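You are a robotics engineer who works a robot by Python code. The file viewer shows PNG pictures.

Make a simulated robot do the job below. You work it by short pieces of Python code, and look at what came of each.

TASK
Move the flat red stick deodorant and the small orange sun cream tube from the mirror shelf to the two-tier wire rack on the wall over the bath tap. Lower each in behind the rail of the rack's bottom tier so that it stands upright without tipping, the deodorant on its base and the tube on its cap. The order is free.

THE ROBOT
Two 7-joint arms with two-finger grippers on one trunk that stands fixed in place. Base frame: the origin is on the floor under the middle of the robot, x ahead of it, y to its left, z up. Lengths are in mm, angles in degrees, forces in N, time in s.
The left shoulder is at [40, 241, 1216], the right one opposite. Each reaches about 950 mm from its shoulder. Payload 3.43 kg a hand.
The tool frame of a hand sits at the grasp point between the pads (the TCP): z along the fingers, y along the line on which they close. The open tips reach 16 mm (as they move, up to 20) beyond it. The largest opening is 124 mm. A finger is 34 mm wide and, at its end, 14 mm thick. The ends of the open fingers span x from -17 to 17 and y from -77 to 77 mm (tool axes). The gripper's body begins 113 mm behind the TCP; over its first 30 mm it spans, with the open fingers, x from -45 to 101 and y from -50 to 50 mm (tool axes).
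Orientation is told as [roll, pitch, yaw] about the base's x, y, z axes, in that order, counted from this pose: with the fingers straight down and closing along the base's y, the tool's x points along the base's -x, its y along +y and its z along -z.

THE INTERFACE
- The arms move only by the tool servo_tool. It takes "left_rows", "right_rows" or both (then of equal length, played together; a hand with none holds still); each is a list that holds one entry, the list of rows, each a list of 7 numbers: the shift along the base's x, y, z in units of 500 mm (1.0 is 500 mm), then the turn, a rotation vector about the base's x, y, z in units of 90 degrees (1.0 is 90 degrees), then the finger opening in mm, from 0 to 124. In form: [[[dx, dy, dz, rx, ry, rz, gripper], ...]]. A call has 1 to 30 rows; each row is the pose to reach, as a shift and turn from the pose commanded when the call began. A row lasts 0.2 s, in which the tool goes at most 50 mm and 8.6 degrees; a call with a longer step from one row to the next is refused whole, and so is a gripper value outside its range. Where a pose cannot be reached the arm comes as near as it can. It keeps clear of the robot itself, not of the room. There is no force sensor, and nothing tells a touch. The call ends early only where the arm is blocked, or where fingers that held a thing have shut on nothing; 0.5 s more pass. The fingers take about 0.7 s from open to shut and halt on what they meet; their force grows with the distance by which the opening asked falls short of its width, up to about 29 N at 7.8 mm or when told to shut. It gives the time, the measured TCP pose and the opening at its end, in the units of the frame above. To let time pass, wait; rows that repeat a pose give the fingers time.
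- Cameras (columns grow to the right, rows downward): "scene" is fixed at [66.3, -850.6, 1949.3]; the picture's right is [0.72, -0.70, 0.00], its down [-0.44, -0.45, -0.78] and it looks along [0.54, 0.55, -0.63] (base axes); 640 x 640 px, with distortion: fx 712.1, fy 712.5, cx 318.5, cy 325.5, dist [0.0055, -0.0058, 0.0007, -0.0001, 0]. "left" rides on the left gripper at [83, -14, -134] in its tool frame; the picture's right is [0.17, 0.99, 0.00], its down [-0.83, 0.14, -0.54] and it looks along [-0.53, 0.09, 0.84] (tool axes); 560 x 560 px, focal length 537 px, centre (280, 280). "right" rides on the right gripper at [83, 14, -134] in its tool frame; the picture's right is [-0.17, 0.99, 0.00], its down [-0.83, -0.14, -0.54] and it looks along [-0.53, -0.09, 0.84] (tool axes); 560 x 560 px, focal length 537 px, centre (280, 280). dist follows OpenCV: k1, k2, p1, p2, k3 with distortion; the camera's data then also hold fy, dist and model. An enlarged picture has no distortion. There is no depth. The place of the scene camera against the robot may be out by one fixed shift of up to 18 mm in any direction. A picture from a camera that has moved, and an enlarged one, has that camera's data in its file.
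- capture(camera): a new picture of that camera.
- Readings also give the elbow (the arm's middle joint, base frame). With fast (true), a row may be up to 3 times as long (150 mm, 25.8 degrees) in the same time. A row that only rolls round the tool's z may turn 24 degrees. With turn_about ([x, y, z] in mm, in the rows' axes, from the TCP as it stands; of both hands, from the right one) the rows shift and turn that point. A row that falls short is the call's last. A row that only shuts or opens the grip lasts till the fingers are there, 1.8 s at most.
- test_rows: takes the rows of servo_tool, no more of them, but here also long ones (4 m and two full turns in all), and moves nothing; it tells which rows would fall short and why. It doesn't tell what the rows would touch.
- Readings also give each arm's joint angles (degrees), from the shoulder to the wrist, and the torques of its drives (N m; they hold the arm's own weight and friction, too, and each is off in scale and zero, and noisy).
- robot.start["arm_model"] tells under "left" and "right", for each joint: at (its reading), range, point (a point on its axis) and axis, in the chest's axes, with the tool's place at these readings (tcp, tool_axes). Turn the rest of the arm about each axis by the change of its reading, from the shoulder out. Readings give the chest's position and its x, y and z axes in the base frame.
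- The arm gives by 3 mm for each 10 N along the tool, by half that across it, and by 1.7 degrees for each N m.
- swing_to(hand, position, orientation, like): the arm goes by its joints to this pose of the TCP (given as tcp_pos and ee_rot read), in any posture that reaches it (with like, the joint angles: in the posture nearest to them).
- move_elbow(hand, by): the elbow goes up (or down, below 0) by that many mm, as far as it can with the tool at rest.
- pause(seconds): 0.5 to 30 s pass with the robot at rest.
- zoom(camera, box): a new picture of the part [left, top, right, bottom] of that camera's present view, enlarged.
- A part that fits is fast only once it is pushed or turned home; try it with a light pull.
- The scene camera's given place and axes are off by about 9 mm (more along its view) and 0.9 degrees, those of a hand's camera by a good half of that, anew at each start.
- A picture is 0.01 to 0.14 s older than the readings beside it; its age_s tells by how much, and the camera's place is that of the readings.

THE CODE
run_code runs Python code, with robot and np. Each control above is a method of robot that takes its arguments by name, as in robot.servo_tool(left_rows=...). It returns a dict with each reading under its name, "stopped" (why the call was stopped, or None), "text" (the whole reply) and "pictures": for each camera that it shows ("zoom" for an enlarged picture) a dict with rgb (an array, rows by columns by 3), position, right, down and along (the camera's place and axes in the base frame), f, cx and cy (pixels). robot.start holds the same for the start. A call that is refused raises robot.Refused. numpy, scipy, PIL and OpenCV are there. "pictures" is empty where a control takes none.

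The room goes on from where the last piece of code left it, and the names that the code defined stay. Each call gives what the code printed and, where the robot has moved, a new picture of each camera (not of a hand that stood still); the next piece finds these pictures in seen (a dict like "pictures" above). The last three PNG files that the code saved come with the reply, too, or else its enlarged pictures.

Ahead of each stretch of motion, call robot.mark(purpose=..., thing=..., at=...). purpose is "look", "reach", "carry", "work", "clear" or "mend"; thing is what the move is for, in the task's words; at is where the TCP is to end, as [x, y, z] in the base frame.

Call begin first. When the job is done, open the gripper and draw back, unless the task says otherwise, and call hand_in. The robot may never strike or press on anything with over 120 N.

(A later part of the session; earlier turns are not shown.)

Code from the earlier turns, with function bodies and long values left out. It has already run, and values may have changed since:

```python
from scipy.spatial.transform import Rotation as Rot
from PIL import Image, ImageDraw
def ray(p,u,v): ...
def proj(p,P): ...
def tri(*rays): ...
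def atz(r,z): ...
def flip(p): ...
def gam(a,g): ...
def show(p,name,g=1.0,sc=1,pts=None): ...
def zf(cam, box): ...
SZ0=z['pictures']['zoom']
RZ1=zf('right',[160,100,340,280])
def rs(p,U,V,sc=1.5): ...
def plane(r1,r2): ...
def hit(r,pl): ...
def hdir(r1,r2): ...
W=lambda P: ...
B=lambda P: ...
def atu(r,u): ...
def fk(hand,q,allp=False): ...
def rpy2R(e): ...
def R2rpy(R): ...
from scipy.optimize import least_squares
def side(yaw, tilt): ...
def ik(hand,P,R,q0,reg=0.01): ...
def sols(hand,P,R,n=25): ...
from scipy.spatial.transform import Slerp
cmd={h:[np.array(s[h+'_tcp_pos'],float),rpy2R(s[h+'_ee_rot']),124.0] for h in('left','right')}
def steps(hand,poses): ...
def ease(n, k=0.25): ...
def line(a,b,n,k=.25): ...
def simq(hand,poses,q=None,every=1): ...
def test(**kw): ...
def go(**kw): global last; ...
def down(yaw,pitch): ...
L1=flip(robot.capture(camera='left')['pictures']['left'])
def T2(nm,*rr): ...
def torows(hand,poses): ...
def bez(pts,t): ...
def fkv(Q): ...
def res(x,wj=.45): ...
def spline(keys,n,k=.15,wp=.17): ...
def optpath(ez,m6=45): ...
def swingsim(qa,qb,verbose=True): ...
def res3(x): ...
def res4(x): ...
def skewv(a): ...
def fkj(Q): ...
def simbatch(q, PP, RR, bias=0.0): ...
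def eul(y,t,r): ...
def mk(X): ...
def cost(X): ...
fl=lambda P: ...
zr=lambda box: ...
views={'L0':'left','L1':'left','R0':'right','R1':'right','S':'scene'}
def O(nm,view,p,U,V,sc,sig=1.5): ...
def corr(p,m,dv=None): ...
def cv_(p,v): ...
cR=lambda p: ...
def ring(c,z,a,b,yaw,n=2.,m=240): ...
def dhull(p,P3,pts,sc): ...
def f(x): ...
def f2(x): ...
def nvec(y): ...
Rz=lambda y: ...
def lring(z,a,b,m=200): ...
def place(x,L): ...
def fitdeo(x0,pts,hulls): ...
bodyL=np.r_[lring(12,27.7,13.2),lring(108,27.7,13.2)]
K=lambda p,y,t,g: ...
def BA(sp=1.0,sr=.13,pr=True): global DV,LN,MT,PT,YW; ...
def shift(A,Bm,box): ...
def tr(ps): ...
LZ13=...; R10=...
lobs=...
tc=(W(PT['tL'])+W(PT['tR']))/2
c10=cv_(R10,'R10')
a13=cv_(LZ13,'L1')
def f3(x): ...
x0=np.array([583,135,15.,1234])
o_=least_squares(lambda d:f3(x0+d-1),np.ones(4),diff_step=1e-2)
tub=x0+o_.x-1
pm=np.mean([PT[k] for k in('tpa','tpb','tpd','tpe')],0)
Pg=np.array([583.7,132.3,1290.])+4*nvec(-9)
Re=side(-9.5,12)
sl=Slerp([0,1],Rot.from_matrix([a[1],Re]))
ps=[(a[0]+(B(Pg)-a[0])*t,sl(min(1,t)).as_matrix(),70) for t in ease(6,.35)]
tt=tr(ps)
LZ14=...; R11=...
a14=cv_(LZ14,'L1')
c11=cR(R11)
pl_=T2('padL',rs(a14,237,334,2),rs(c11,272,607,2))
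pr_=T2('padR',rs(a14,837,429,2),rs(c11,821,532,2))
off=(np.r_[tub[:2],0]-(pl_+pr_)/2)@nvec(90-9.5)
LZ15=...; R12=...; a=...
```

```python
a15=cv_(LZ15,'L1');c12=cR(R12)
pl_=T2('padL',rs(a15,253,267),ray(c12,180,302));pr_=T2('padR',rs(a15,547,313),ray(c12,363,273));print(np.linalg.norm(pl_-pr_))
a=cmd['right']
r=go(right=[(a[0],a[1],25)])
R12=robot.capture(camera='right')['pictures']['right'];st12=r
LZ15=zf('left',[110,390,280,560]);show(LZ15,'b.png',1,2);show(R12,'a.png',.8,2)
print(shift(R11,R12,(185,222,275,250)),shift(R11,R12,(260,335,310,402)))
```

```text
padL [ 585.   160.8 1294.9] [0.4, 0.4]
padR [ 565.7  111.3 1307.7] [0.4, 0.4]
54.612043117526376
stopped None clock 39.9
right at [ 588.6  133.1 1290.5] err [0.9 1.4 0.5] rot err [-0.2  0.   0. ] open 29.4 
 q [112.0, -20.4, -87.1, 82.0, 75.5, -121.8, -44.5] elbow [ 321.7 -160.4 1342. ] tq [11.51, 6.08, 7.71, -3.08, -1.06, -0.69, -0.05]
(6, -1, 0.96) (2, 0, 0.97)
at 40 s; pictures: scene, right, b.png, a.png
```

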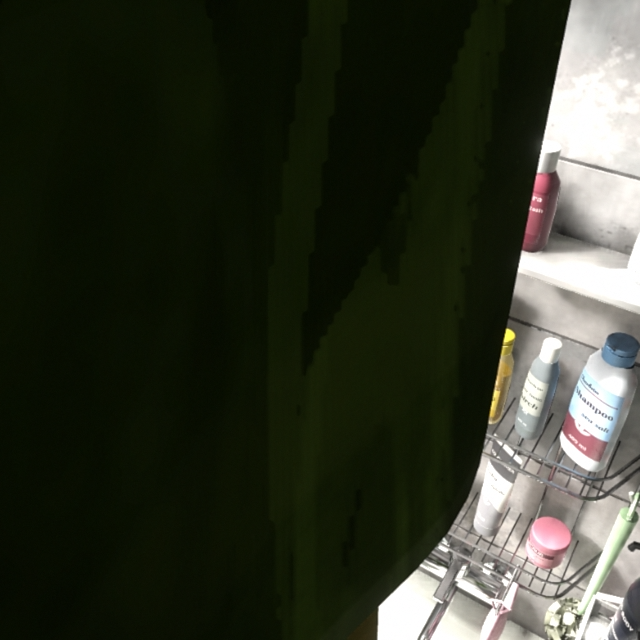

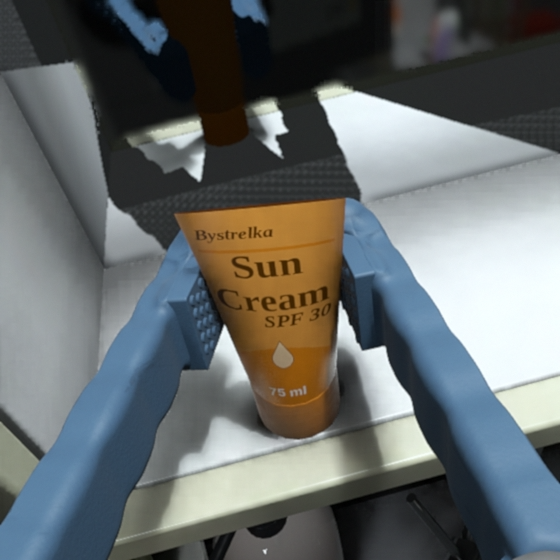

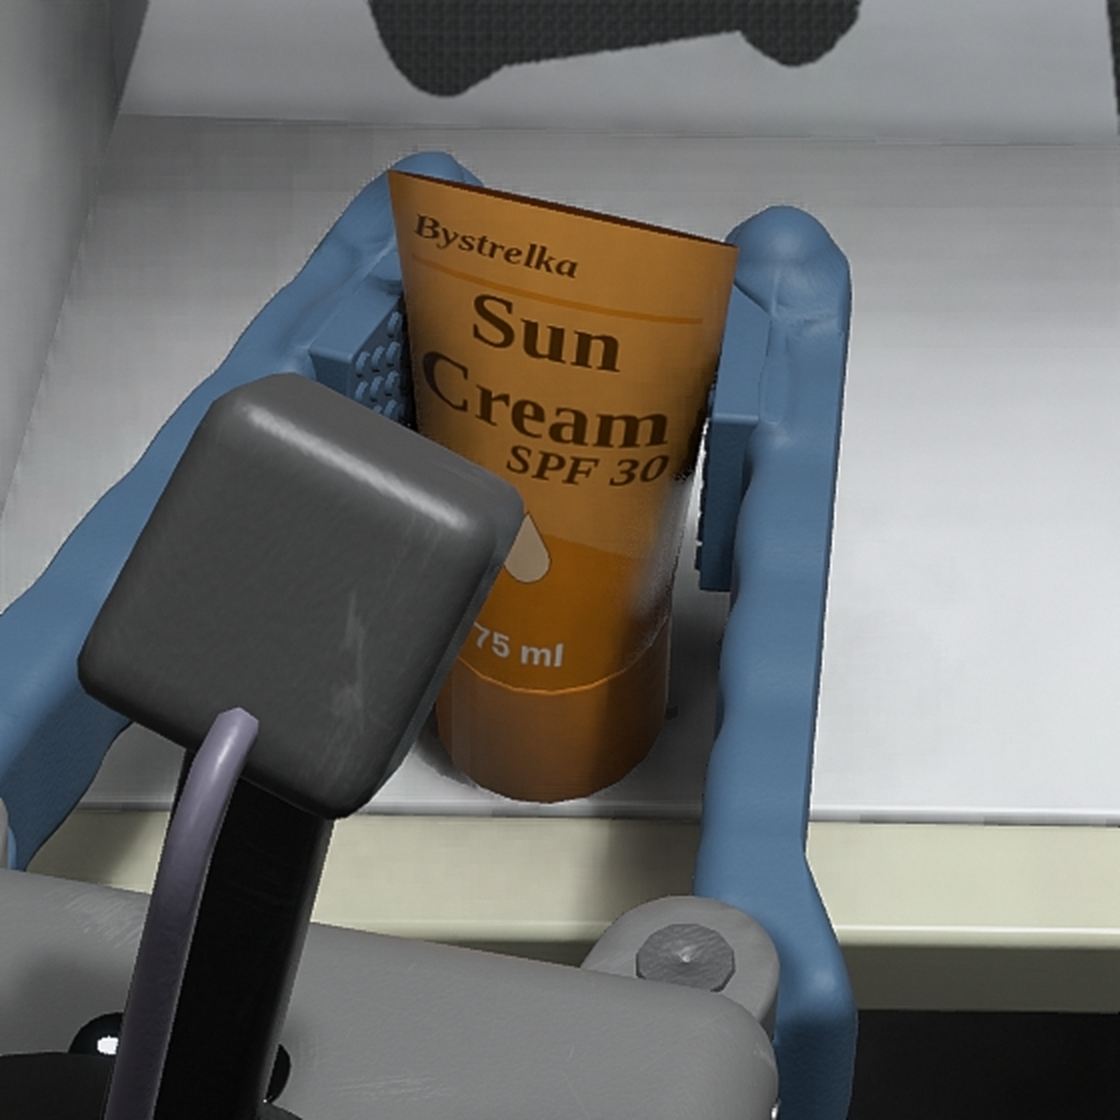

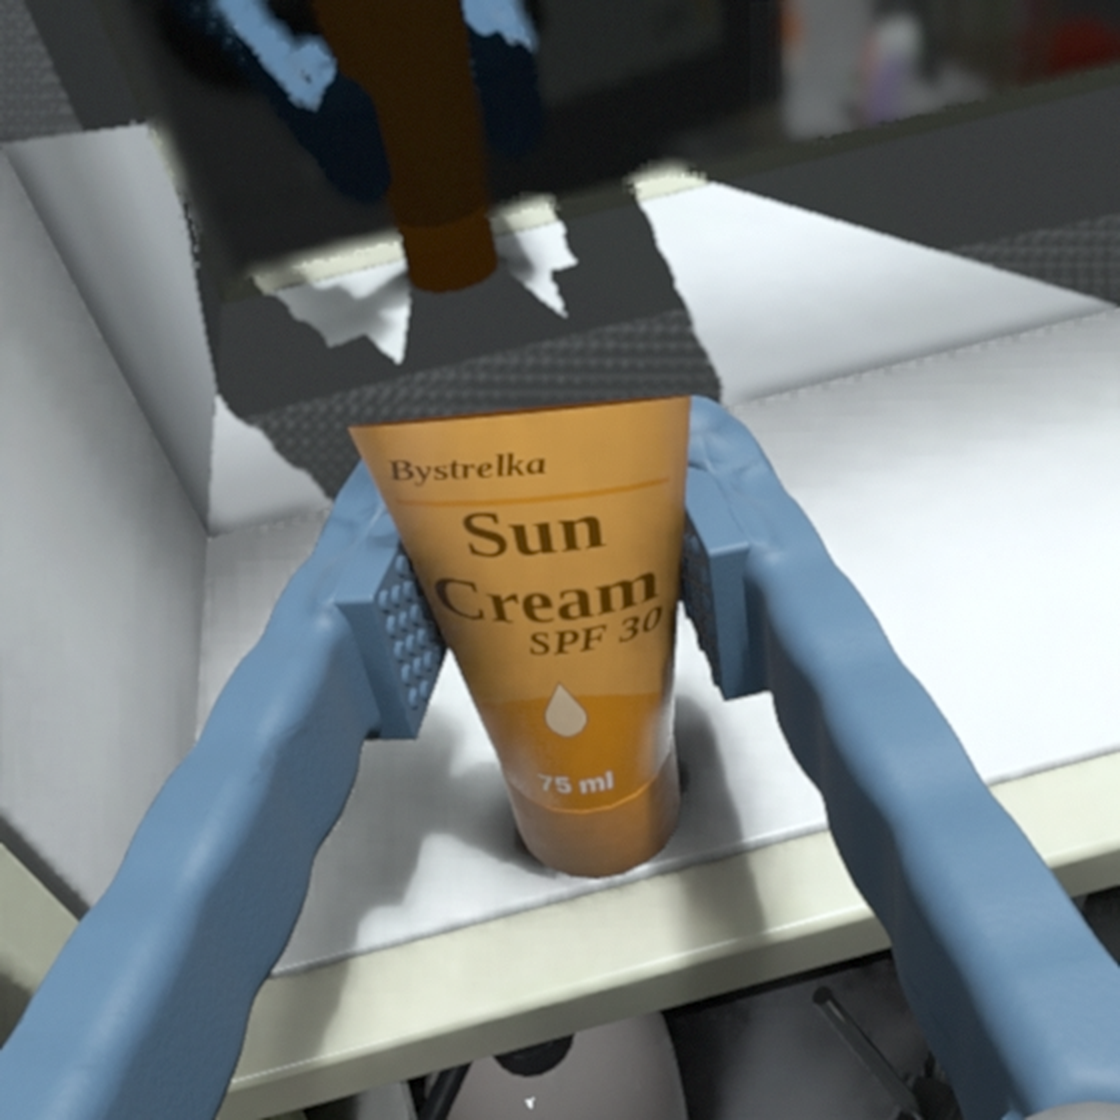

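```python
robot.mark(purpose='carry',thing='small orange sun cream tube',at=fl(B([650,-488,983])))
r=go(right=line(cmd['right'],K([585,127,1306],-6,12,25),3,.4))
R13=robot.capture(camera='right')['pictures']['right']
s1,s2=shift(R12,R13,(192,222,280,250)),shift(R12,R13,(262,335,312,402));print(s1,s2)
keys=[cmd['right'],K([500,35,1320],-5,12,25),K([452,-190,1326],-21,12,25),K([460,-355,1294],-30,12,25),K([488,-460,1190],-27,12,25),K([545,-478,1058],-10,12,25)]
pc=spline(keys,27,.18,.5);print(steps('right',pc).max(0))
ex=[K([650,-488,1040],-8,12,25),K([650,-488,983],-8,12,25)]
simq('right',pc+ex,every=3)
tt=tr(pc+ex);print(tt)
if max(map(abs,s1[:2]+s2[:2]))<=3 and 'every row is in reach' in tt:
    r=go(right=pc)
    R14=robot.capture(camera='right')['pictures']['right'];st14=r
    print(shift(R12,R14,(192,222,280,250)),shift(R12,R14,(262,335,312,402)))
    show(cR(R14),'a.png',.6,2,[PT[k] for k in('w1','w2','w3','w3f','w4f','w5f','w6f','w7f','w8f','railBL','flBL')])
```

```text
stopped None clock 40.9
right at [ 583.6  127.3 1305.6] err [-1.4  0.3 -0.4] rot err [-0.2  0.1 -0.1] open 29.4 
 q [112.7, -17.3, -85.3, 85.5, 74.2, -118.8, -48.0] elbow [ 322.  -177.1 1350.7] tq [12.33, 6.52, 8.31, -3.06, -1.41, -0.73, -0.08]
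(0, 0, 0.99) (0, 0, 0.96)
[38.5  4.2]
0 tcp [ 582.  124. 1306.] [ 113.  -17.  -85.   87.   75. -119.  -47.] e0.0 elb [ 321. -184. 1350.] wr [ 344.  149. 1357.]
3 tcp [ 540.   84. 1313.] [ 115.   -9.  -84.  101.   83. -127.  -39.] e0.0 elb [ 318. -228. 1370.] wr [ 301.  106. 1364.]
6 tcp [ 480.   -3. 1323.] [ 123.    3.  -85.  120.   97. -133.  -26.] e0.0 elb [ 284. -305. 1419.] wr [ 242.   24. 1374.]
9 tcp [ 456. -112. 1327.] [ 130.   16.  -89.  131.  106. -136.  -19.] e0.0 elb [ 237. -379. 1447.] wr [ 224.  -52. 1378.]
12 tcp [ 452. -227. 1324.] [ 130.   31.  -93.  137.  106. -138.  -20.] e0.0 elb [ 196. -459. 1426.] wr [ 233. -131. 1375.]
15 tcp [ 458. -336. 1302.] [ 121.   47.  -93.  140.   93. -135.  -33.] e0.0 elb [ 154. -539. 1355.] wr [ 249. -218. 1353.]
18 tcp [ 473. -428. 1238.] [ 110.   64.  -96.  140.   64. -114.  -52.] e0.0 elb [  89. -591. 1277.] wr [ 266. -308. 1289.]
21 tcp [ 506. -474. 1144.] [ 100.   73. -105.  134.   32.  -81.  -65.] e0.0 elb [  36. -608. 1231.] wr [ 283. -385. 1195.]
24 tcp [ 538. -478. 1072.] [  93.   74. -110.  125.   10.  -58.  -66.] e0.0 elb [  36. -608. 1211.] wr [ 304. -429. 1123.]
27 tcp [ 650. -488. 1040.] [  89.   59. -109.  101.    1.  -43.  -63.] e0.0 elb [ 125. -583. 1202.] wr [ 413. -455. 1091.]
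28 tcp [ 650. -488.  983.] [  81.   57. -107.   97.   -9.  -44.  -55.] e0.0 elb [ 134. -577. 1172.] wr [ 413. -455. 1034.]
every row is in reach
stopped None clock 46.6
right at [ 545.4 -478.4 1055.7] err [ 0.4 -0.4 -2.3] rot err [ 0.1 -0.  -0. ] open 29.4 
 q [83.0, 73.4, -101.3, 122.3, 5.8, -54.0, -67.5] elbow [  33.6 -604.5 1194.4] tq [9.28, 2.08, 8.98, -0.11, -0.99, -0.39, -0.08]
(0, 0, 0.83) (0, 0, 0.84)
at 47 s; pictures: scene, right, a.png
```

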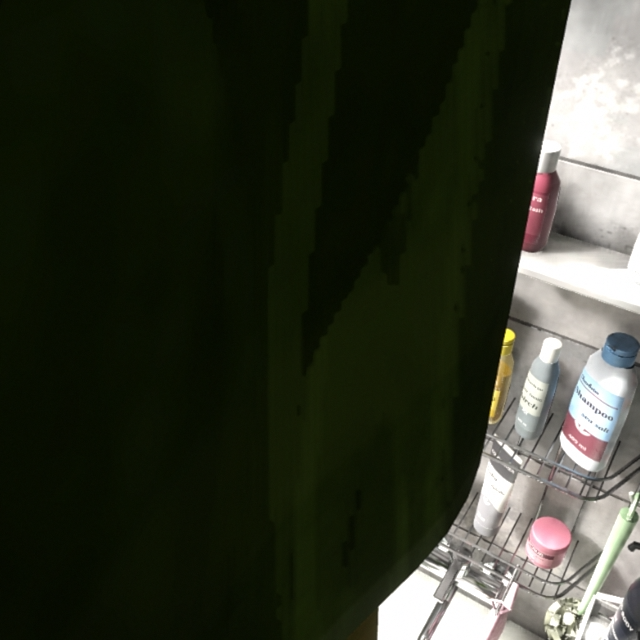

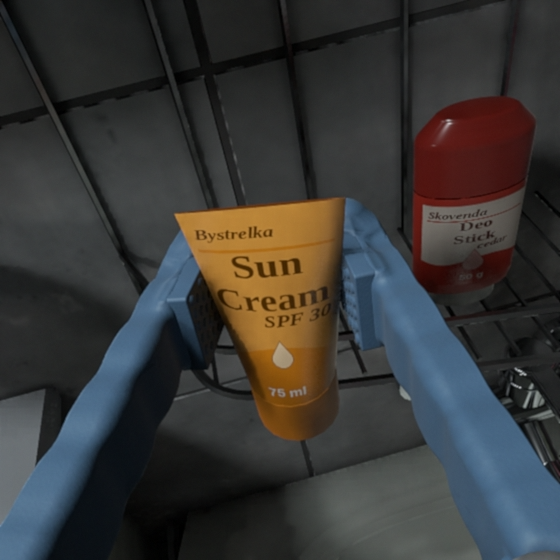

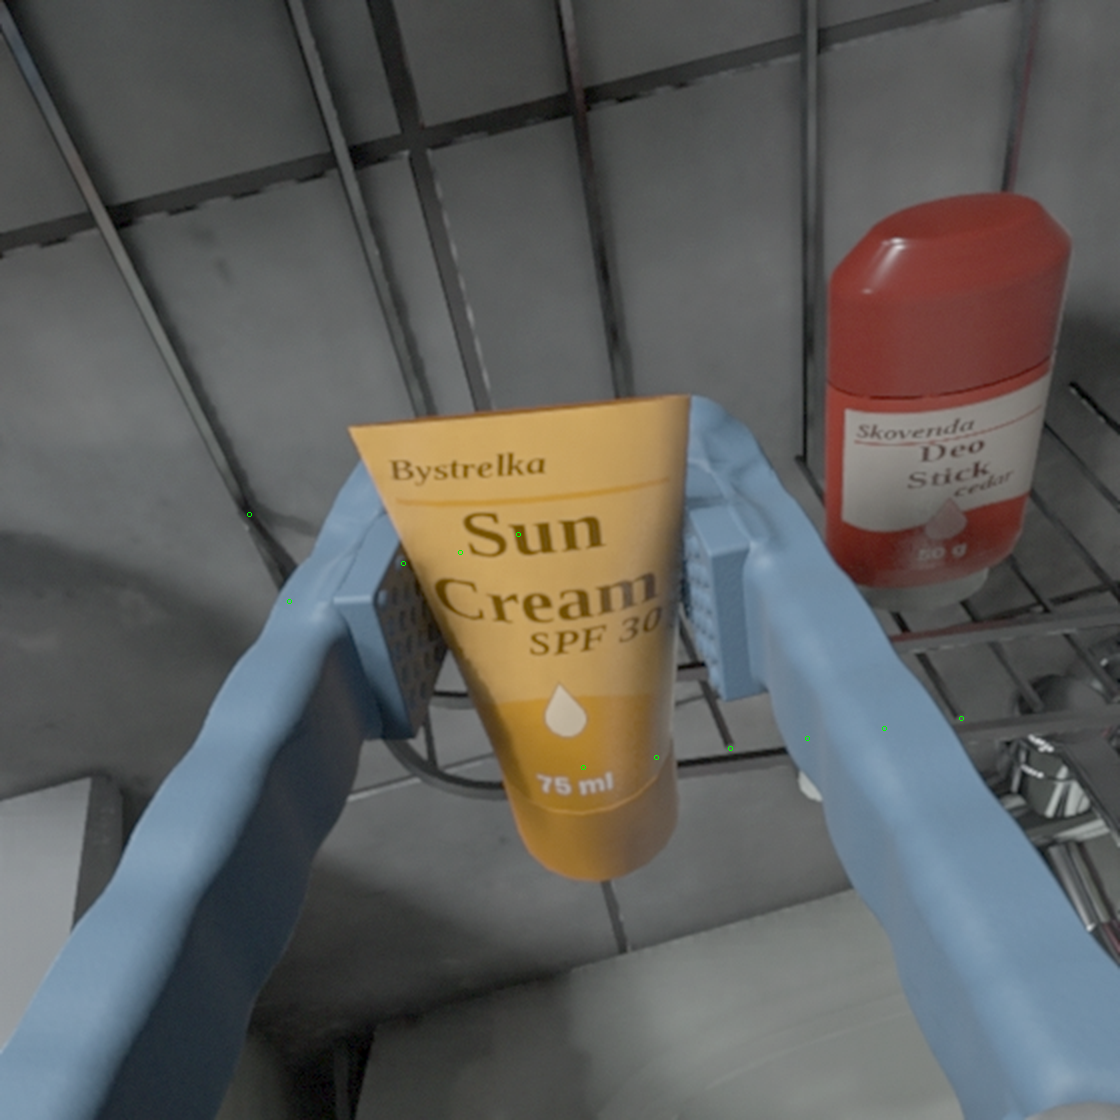

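```python
a=cmd['right'];Re=Rot.from_rotvec(-1.1*B(nvec(-7)),degrees=True).as_matrix()@side(-7,12);sl=Slerp([0,1],Rot.from_matrix([a[1],Re]))
ps=[(bez([a[0],B([625,-486,1046]),B([648,-487.3,1042]),B([648,-487.3,992])],t),sl(min(1,t*1.5)).as_matrix(),25) for t in ease(10,.3)]
for p in ps: print(W(p[0])+[-4,0,-56.6])
tt=tr(ps);print(tt)
if 'every row is in reach' in tt:
    robot.mark(purpose='carry',thing='small orange sun cream tube',at=fl(B([648,-487.3,983])))
    r=go(right=ps)
    R15=robot.capture(camera='right')['pictures']['right'];st15=r
    print(shift(R12,R15,(192,222,280,250)),shift(R12,R15,(262,335,312,402)))
    show(R15,'a.png',.6,2)
    RZ15=zr([150,300,450,560]);show(RZ15,'b.png',.6,2)
```

```text
[ 546.6 -478.6 1000.6]
[ 562.3 -480.1  998.1]
[ 584.9 -482.3  994.3]
[ 606.5 -484.3  989.1]
[ 622.5 -485.6  982.6]
[ 633.7 -486.6  973.8]
[ 640.5 -487.1  961.7]
[ 643.3 -487.3  948.5]
[ 644.  -487.3  938.9]
[ 644.  -487.3  935.4]
every row is in reach
stopped None clock 48.9
right at [ 648.2 -487.9  992. ] err [ 0.2 -0.6  0. ] rot err [-0.2 -0.  -0.1] open 29.4 
 q [77.0, 58.4, -100.1, 98.0, -7.0, -41.4, -62.9] elbow [ 124.1 -581.2 1159.3] tq [13.03, 2.82, 9.73, -0.45, -0.84, -0.67, 0.03]
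(0, 0, 0.81) (0, 0, 0.72)
at 49 s; pictures: scene, right, a.png, b.png
```

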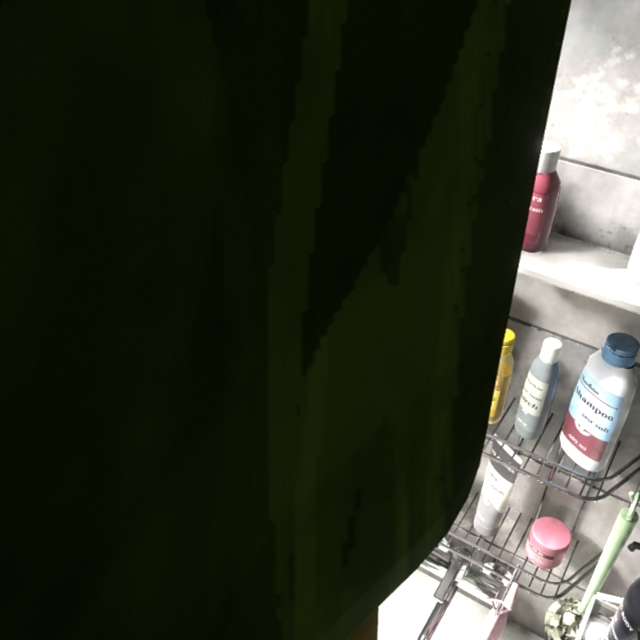

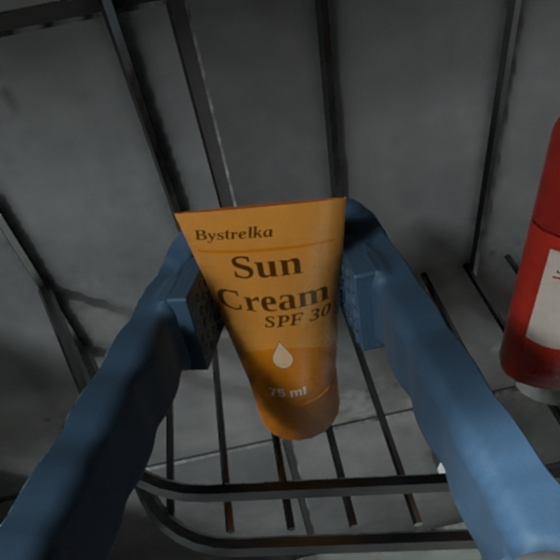

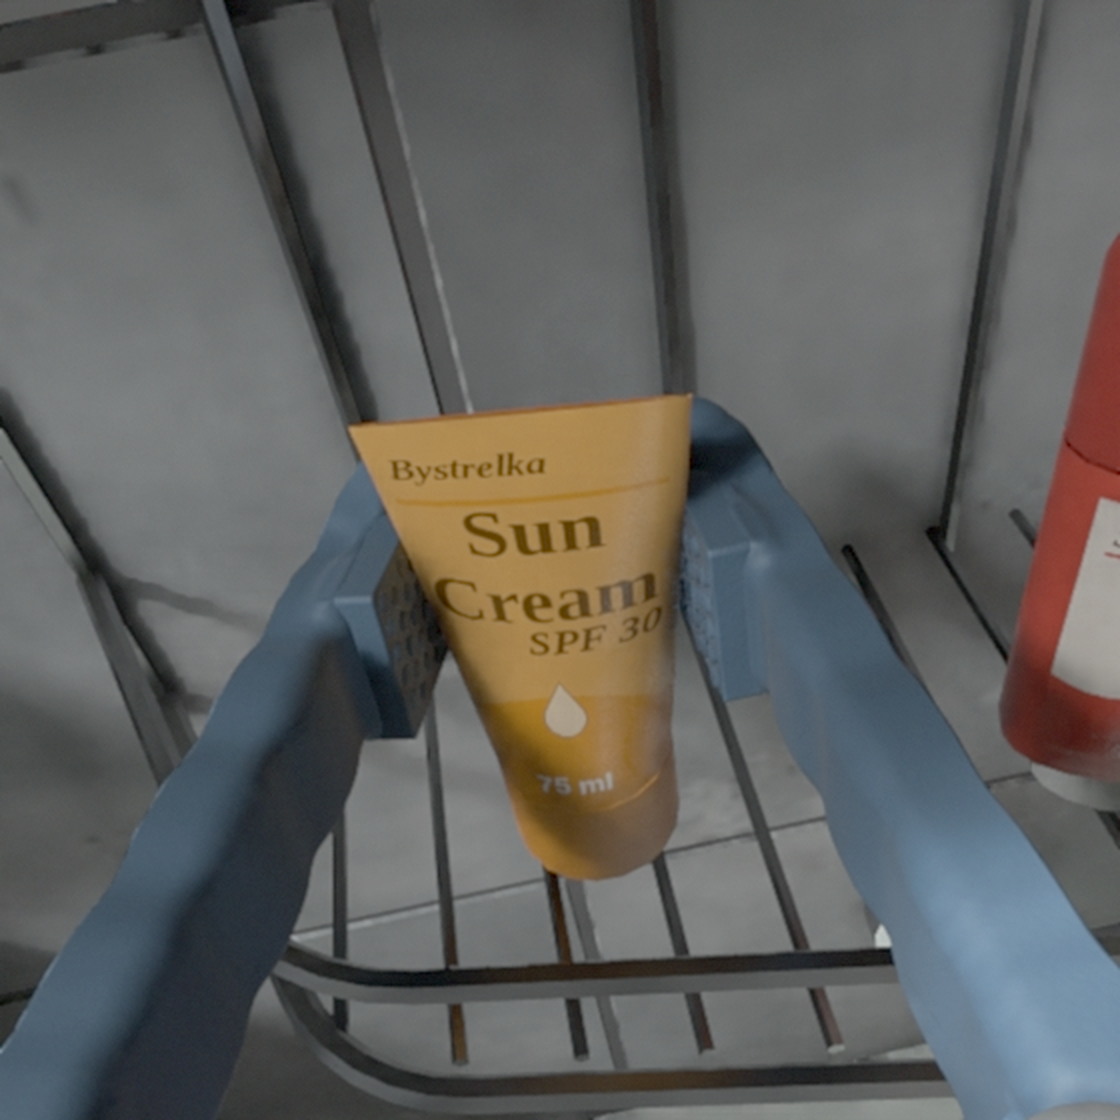

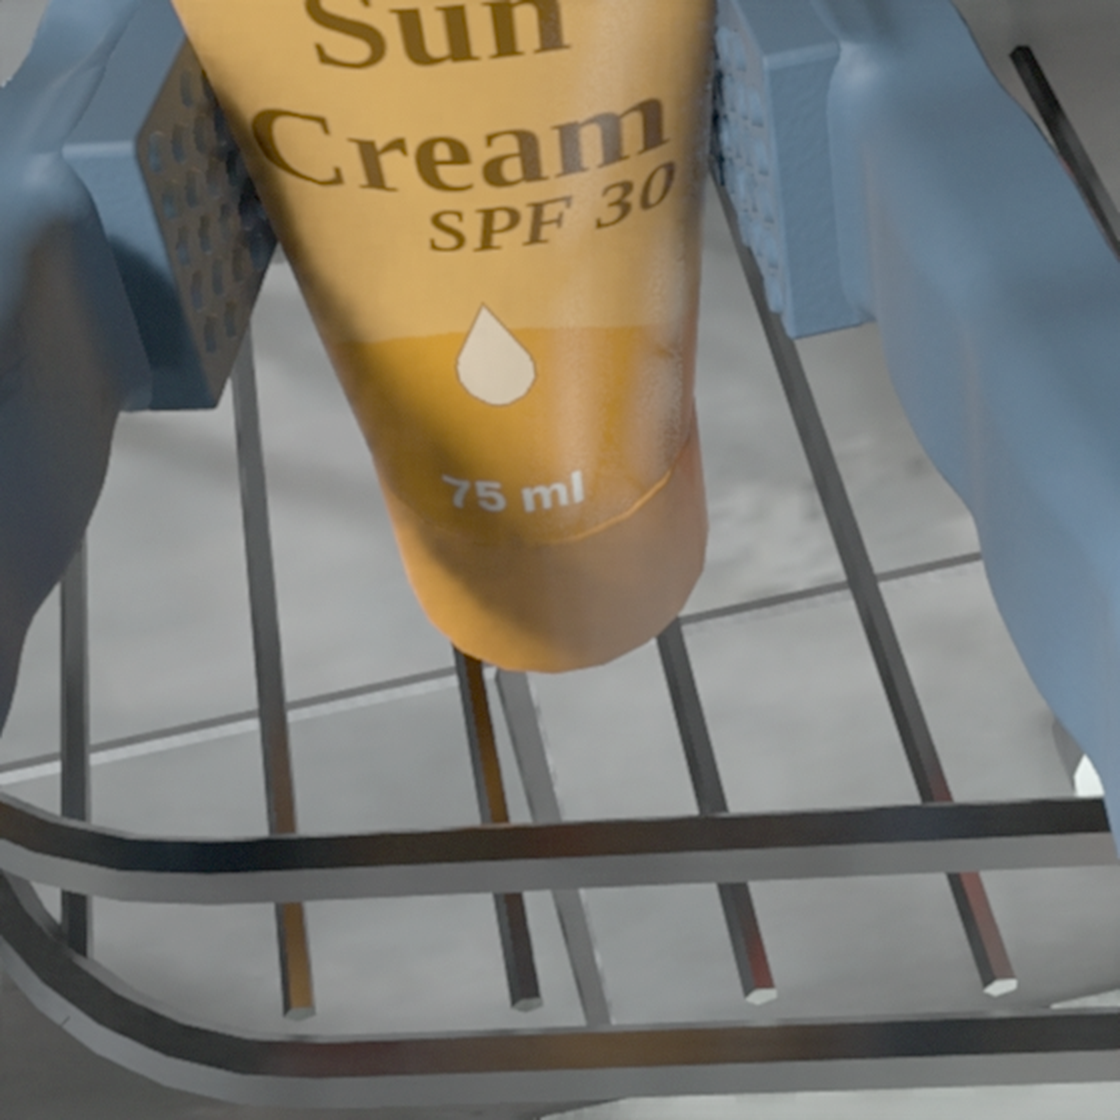

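```python
views['R15']='right';views['R11']='right'
for nm,a in [('w3f',(526,1004)),('w4f',(761,996)),('w5f',(999,987)),('w2f',(299,1014))]: O(nm,'R15',RZ15,*a,2,2)
O('w2f','R0',RZ1,605,772,2,3)
for nm,a,b in [('w7b',(847,549),(534,277)),('w8b',(932,531),(580,254)),('w9b',(1014,513),(624,230))]:
    O(nm,'R15',R15,*a,2,2);O(nm,'R0',RZ1,*b,1.5,3)
for nm,a in [('tL',(340,432)),('tR',(677,396)),('tdrop',(554,684)),('tlL',(389,504)),('tlR',(656,480))]: O(nm,'R11',R11,*a,2,1.5)
BA(pr=False)
for k in('w2f','w3f','w4f','w5f','w8f','w9f','w3','w7b','tL','tR'): print(k,W(PT[k]))
tc=(W(PT['tL'])+W(PT['tR']))/2;tb0=np.r_[tc[:2],1233.3]
tl_={k:W(PT[k])-tb0 for k in('tL','tR','tdrop','tlL','tlR')}
def fittube(x0,pts,hulls):
    def f(d):
        x=x0+d-1;r=[]
        for k,p,U,V in pts: r+=list((proj(p,place(x,tl_[k])[0])+.5)*2-.5-[U,V])
        for p,q in hulls: r+=dhull(p,place(x,lring(0,15.4,15.4)),q,2)
        return np.array(r)
    o_=least_squares(f,np.ones(6),diff_step=1e-2);x=x0+o_.x-1;print('tube pose',x,'rms',np.std(o_.fun).round(2));return x
c15=cv_(R15,'R15');z15=cv_(RZ15,'R15');c11=cv_(R11,'R11')
fittube(np.r_[tb0,0,0,0],[('tL',c11,340,432),('tR',c11,677,396),('tdrop',c11,554,684),('tlL',c11,389,504),('tlR',c11,656,480)],[(c11,[(525,848),(555,871),(597,878),(640,866),(672,832)])])
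xt=fittube(np.array([644,-487,935,2,0,0.]),[('tL',c15,348,426),('tR',c15,692,394),('tdrop',z15,484,303),('tlL',c15,398,499),('tlR',c15,668,479)],[(z15,[(425,612),(462,652),(510,671),(556,674),(606,662),(660,632),(700,575)])])
```

```text
chi2 187.09258512480642 156 pad [ 12.1  -0.1 -20.   -2.2] yaw 13.490451511576053 {'door': array([ 551.1, 1218.7]), 'mir': array([ 688.9, 1233.4]), 'shelf': array([ 567.2, 1233.2])}
left [2.044, 4.529, 5.747, -0.112, 0.064, 0.055, 0.001]
right [1.093, -1.837, -3.405, 0.166, -0.074, -0.307, -0.0]
scene [0.54, 1.219, 0.804, 0.305, 0.269, -0.576, 0.001]
L0 [0.38, 0.63, -0.24, -0.03, 0.04, -0.04]
L1 [-0.17, -0.27, 0.48, 0.02, -0.03, 0.05]
R0 [-0.08, 0.65, -0.13, -0.47, 0.0, -0.02]
R1 [-0.23, -0.59, 0.24, 0.02, 0.01, -0.15]
S [0.01, 0.02, 0.01, 0.01, 0.01, -0.01]
R2 [-0.9, 0.13, 0.16, 0.05, -0.08, -0.0]
R3 [0.84, 0.38, -0.19, 0.02, 0.02, 0.17]
R4 [0.12, 0.29, -0.14, -0.05, 0.01, 0.02]
R7 [0.1, -0.29, 0.55, 0.02, 0.02, -0.01]
R8 [-0.27, -0.31, 0.03, 0.01, -0.02, -0.01]
R10 [-0.77, 0.24, -0.87, 0.04, -0.04, 0.05]
R15 [0.31, 0.44, -0.46, -0.02, 0.02, -0.01]
R11 [-0.12, -0.69, 0.29, 0.02, 0.0, -0.06]
w2f [ 604.8 -456.1  926.6]
w3f [ 601.7 -475.9  926.4]
w4f [ 598.1 -495.9  926.8]
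w5f [ 594.9 -515.8  926.6]
w8f [ 584.7 -575.6  926.9]
w9f [ 581.3 -595.5  926.9]
w3 [ 700.4 -475.3  926.2]
w7b [ 699.2 -554.1  928.5]
tL [ 588.3  155.4 1323.6]
tR [ 578.2  112.9 1323.9]
tube pose [ 583.4  134.4 1233.4   -0.1    0.2   -0.2] rms 0.6
tube pose [ 642.3 -486.7  935.3    2.3    0.1   -0.1] rms 1.25
at 49 s; pictures: none, as the robot has not moved
```

```python
a=cmd['right'];Pe=B([648,-486.4,983.5])
r=go(right=line(a,(Pe,a[1],25),4,.4))
R16=robot.capture(camera='right')['pictures']['right']
s1,s2=shift(R15,R16,(192,222,280,250)),shift(R15,R16,(262,335,312,402));print(s1,s2)
if max(map(abs,s1[:2]+s2[:2]))<=4 and not r['stopped']:
    robot.mark(purpose='clear',thing='small orange sun cream tube',at=fl(B([495,-505,1045])))
    r=go(right=[(Pe,a[1],35),(Pe,a[1],58)])
    R17=robot.capture(camera='right')['pictures']['right']
    print(shift(R16,R17,(192,222,280,250)),shift(R16,R17,(262,335,312,402)))
    show(R17,'a.png',.6,2)
```

```text
stopped None clock 50.1
right at [ 647.9 -486.9  983.2] err [-0.1 -0.5 -0.3] rot err [-0.2 -0.   0. ] open 29.4 
 q [75.7, 57.9, -99.7, 97.2, -8.4, -41.4, -61.9] elbow [ 127.3 -578.9 1154.3] tq [12.87, 2.99, 8.82, -0.42, -0.44, -0.35, -0.11]
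(0, 0, 1.0) (0, 0, 0.99)
stopped None clock 51.5
right at [ 648.6 -486.5  983.6] err [ 0.6 -0.1  0.1] rot err [-0.2  0.1  0. ] open 57.5 
 q [75.6, 57.9, -99.7, 97.1, -8.5, -41.3, -61.9] elbow [ 127.3 -578.9 1154.3] tq [13.05, 3.44, 9.1, -0.16, -0.64, -0.5, -0.02]
(-1, -5, 0.97) (-1, -3, 0.87)
at 52 s; pictures: scene, right, a.png
```

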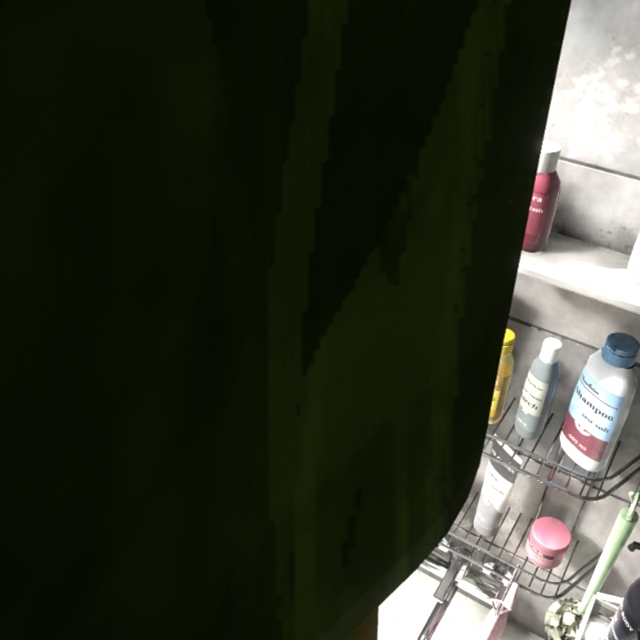

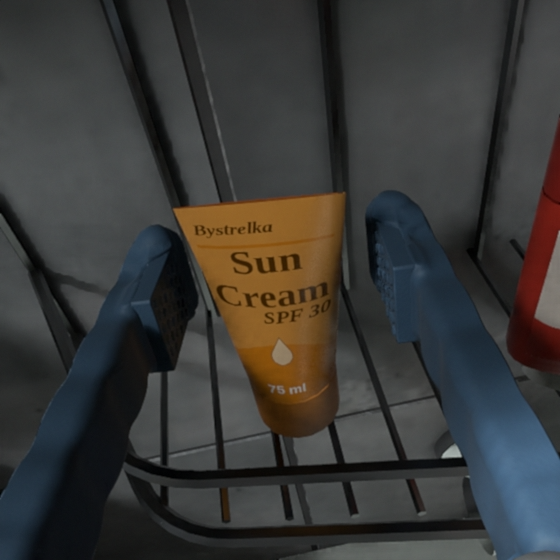

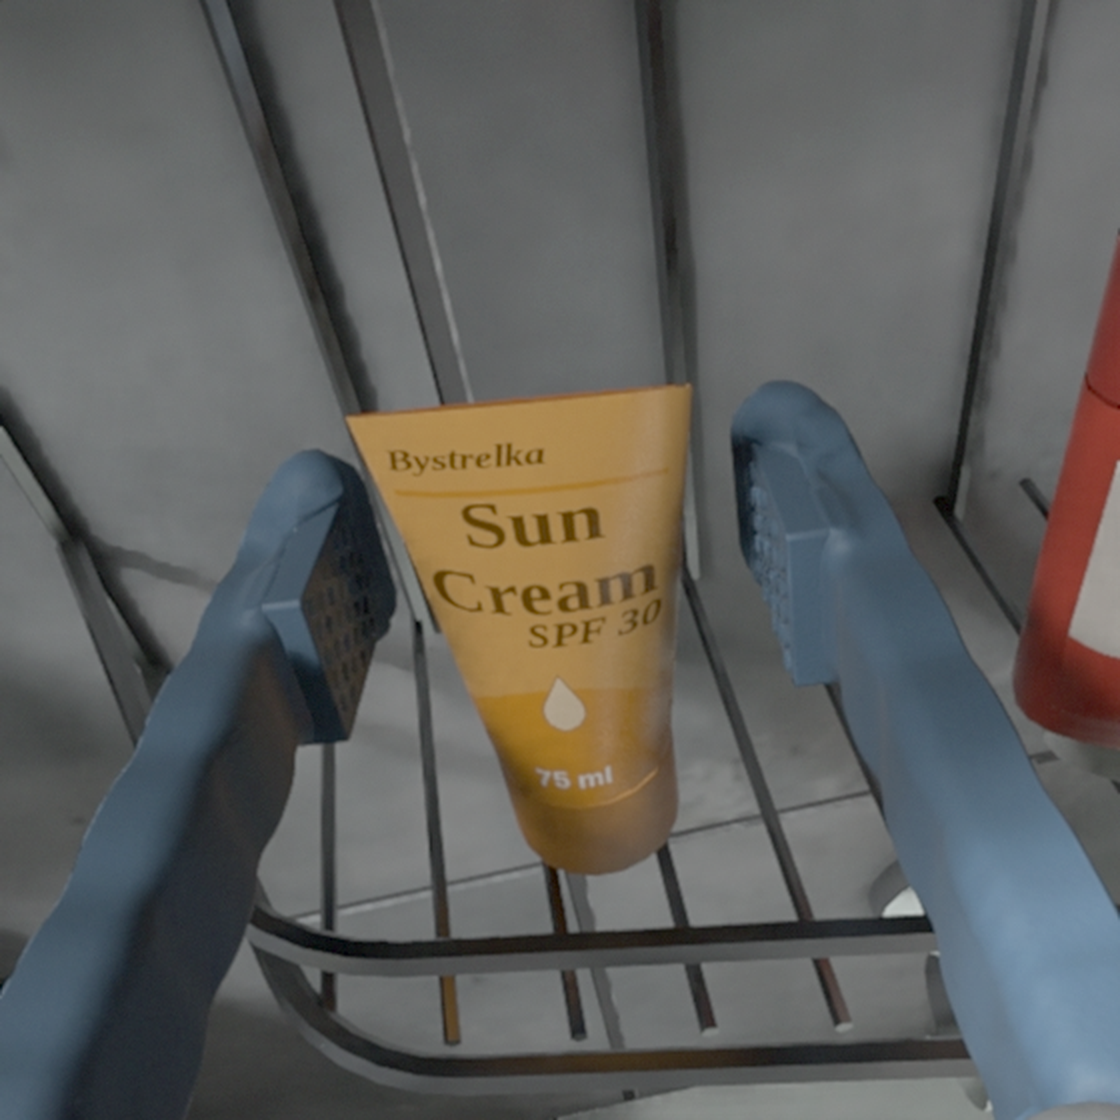

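```python
a=cmd['right'];Re=side(-12,12);sl=Slerp([0,1],Rot.from_matrix([a[1],Re]))
ps=[(bez([a[0],B([595,-480,1018]),B([545,-476,1035]),B([495,-490,1045])],t),sl(max(0,min(1,(t-.3)/.7))).as_matrix(),58+32*max(0,(t-.45)/.55)) for t in ease(9,.35)]
for p in ps: print(W(p[0]),round(p[2]))
tt=tr(ps);print(tt)
if 'every row is in reach' in tt:
    robot.mark(purpose='clear',thing='small orange sun cream tube',at=fl(ps[-1][0]))
    r=go(right=ps)
    R18=robot.capture(camera='right')['pictures']['right'];show(R18,'a.png',.6,2)
    SZ2=robot.zoom(camera='scene',box=[370,370,640,640])['pictures']['zoom']
    Image.fromarray(np.concatenate([SZ0['rgb'],SZ2['rgb']],1)).save('b.png')
    L4=flip(robot.capture(camera='left')['pictures']['left'])
    Image.fromarray(np.concatenate([L1['rgb'],L4['rgb']],1)).save('c.png')
```

```text
[ 643.7 -485.9  986.3] 58
[ 630.9 -484.4  994.1] 58
[ 609.7 -482.4 1005.8] 58
[ 583.4 -480.8 1018.1] 58
[ 557.4 -480.8 1028.2] 66
[ 531.6 -482.7 1036.3] 76
[ 511.3 -486.1 1041.5] 84
[ 499.1 -488.9 1044.2] 88
[ 495. -490. 1045.] 90
every row is in reach
stopped None clock 53.7
right at [ 493.9 -490.1 1044.5] err [-1.1 -0.1 -0.5] rot err [ 0.2  0.3 -0. ] open 88.6 
 q [76.7, 80.5, -98.2, 129.0, 2.6, -56.3, -65.6] elbow [ -13.2 -610.5 1189.9] tq [7.02, 3.82, 8.32, 0.31, -0.93, -0.33, 0.03]
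at 54 s; pictures: scene, right, a.png, b.png, c.png
```

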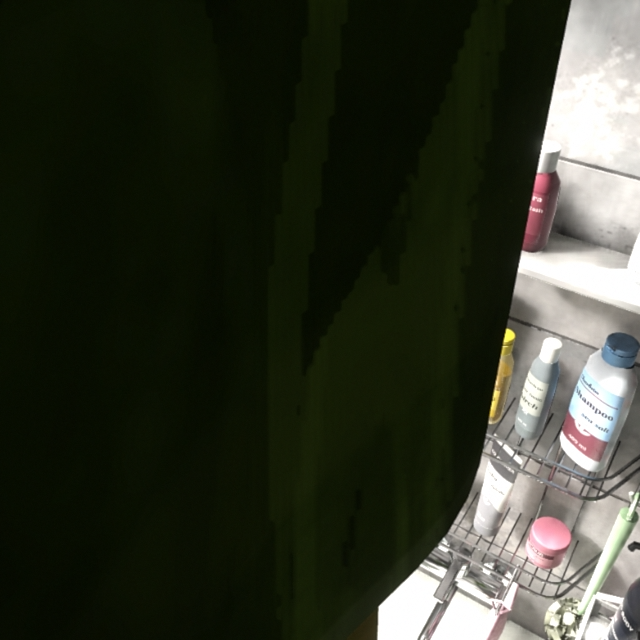

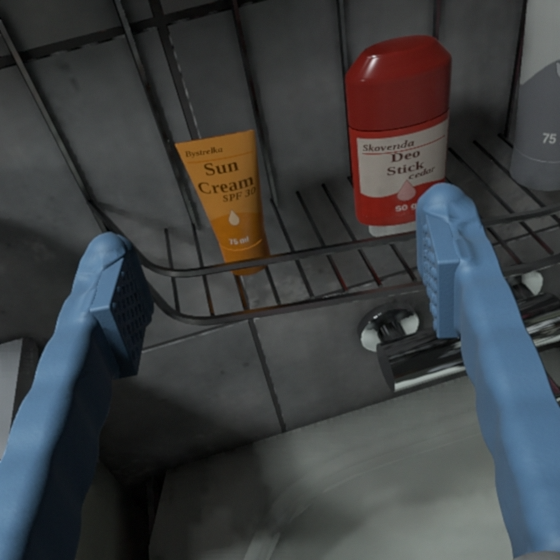

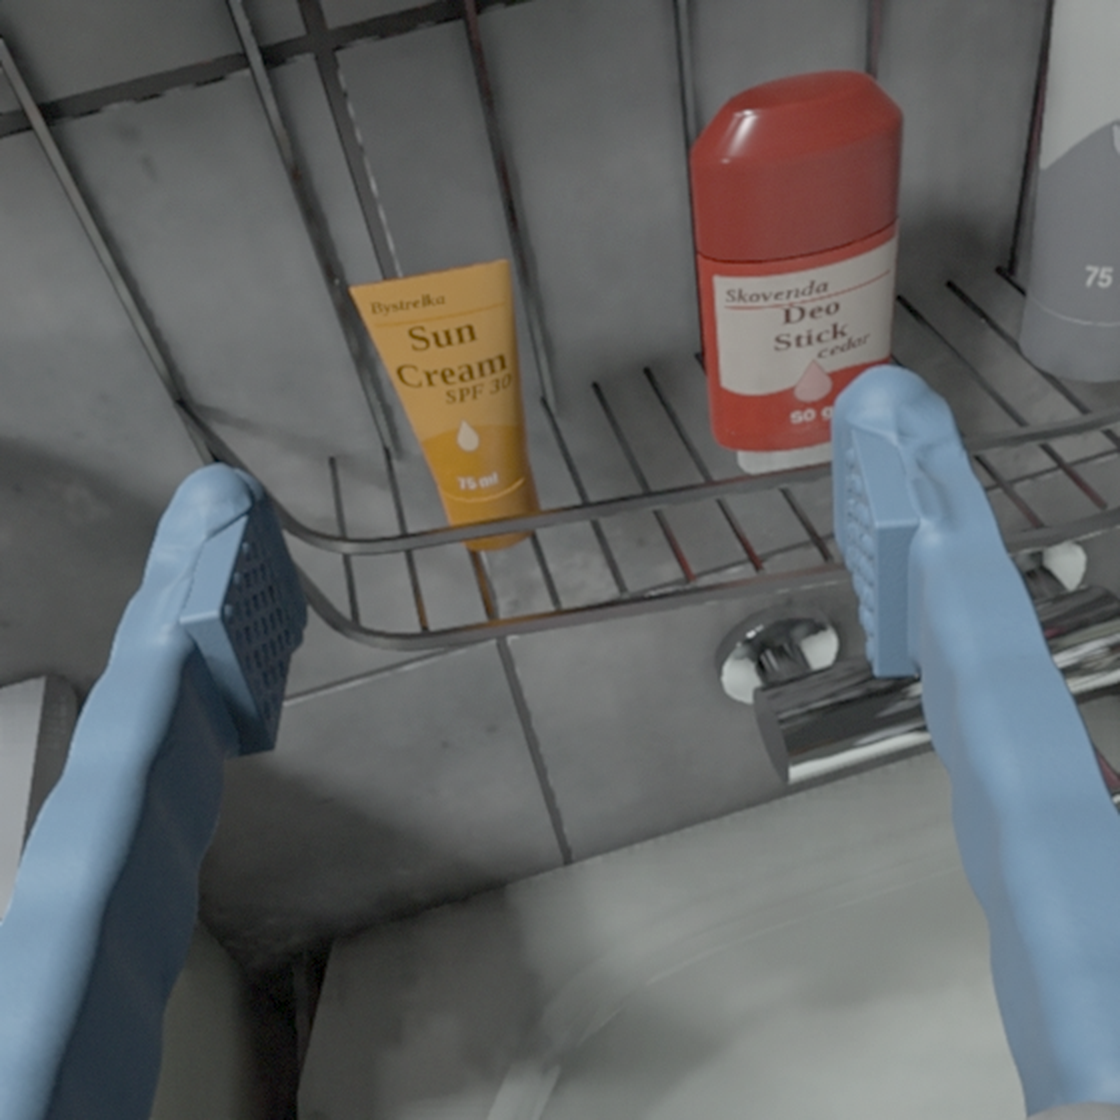

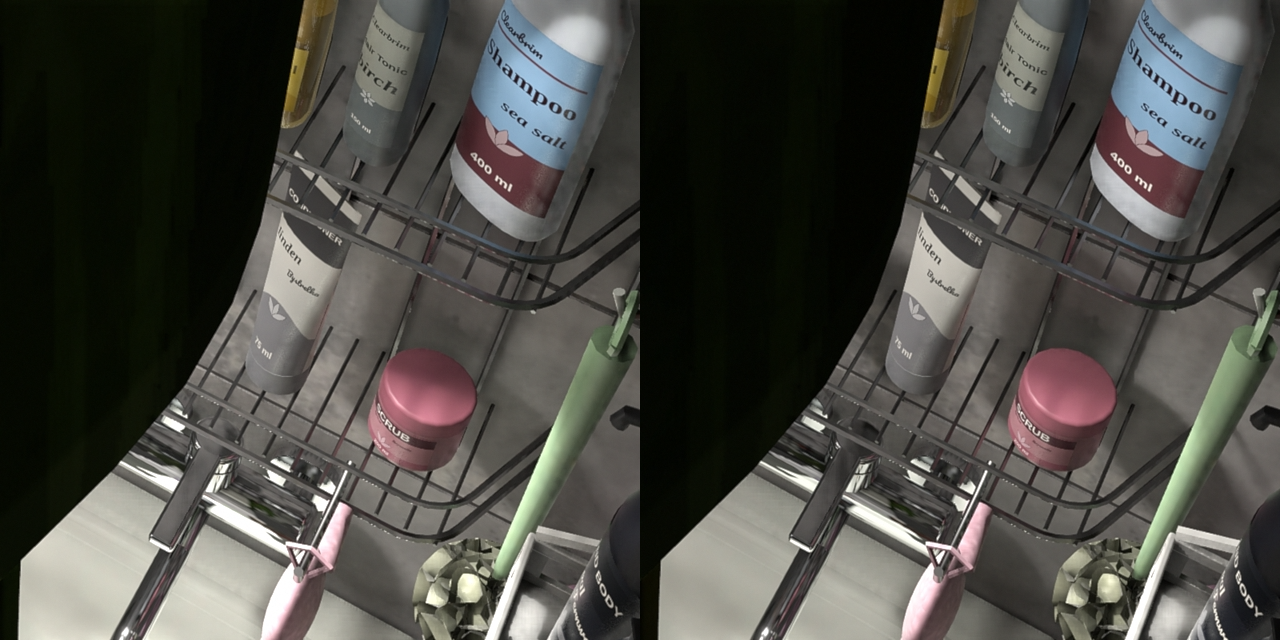

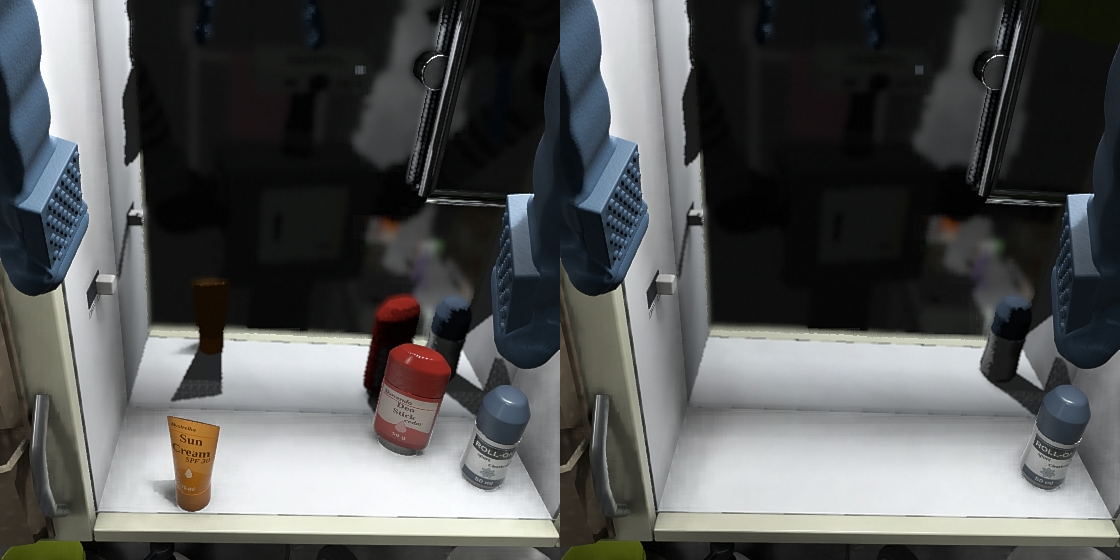

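```python
c18=cR(R18)
fittube(np.array([642,-486,928,2,0,0.]),[('tL',c18,349,287),('tR',c18,510,260),('tdrop',c18,465,421),('tlL',c18,377,326),('tlR',c18,502,304)],[(c18,[(472,548),(492,550),(515,544),(531,534)])])
fitdeo(np.array([632,-585,928,-5,0,0.]),[('TL',c18,714,276,2),('TR',c18,896,234,2),('lineL',c18,725,306,2),('lineR',c18,890,270,2),('drop',c18,813,359,2),('top',c18,800,88,2)],[(bodyL,c18,[(691,165),(697,252),(712,430),(903,125),(898,220),(891,350)],2)])
R19=robot.capture(camera='right')['pictures']['right']
print(shift(R18,R19,(185,145,255,205)),shift(R18,R19,(360,135,440,190)))
```

```text
tube pose [ 643.9 -486.5  927.1    2.2   -0.2   -1.3] rms 1.12
deo pose [ 632.  -585.9  929.    -4.8    0.1   -0.3] rms 0.94
(0, 0, 1.0) (0, 0, 1.0)
at 54 s; pictures: none, as the robot has not moved
```

Request:
hand_in()

```text
Handed in.
```

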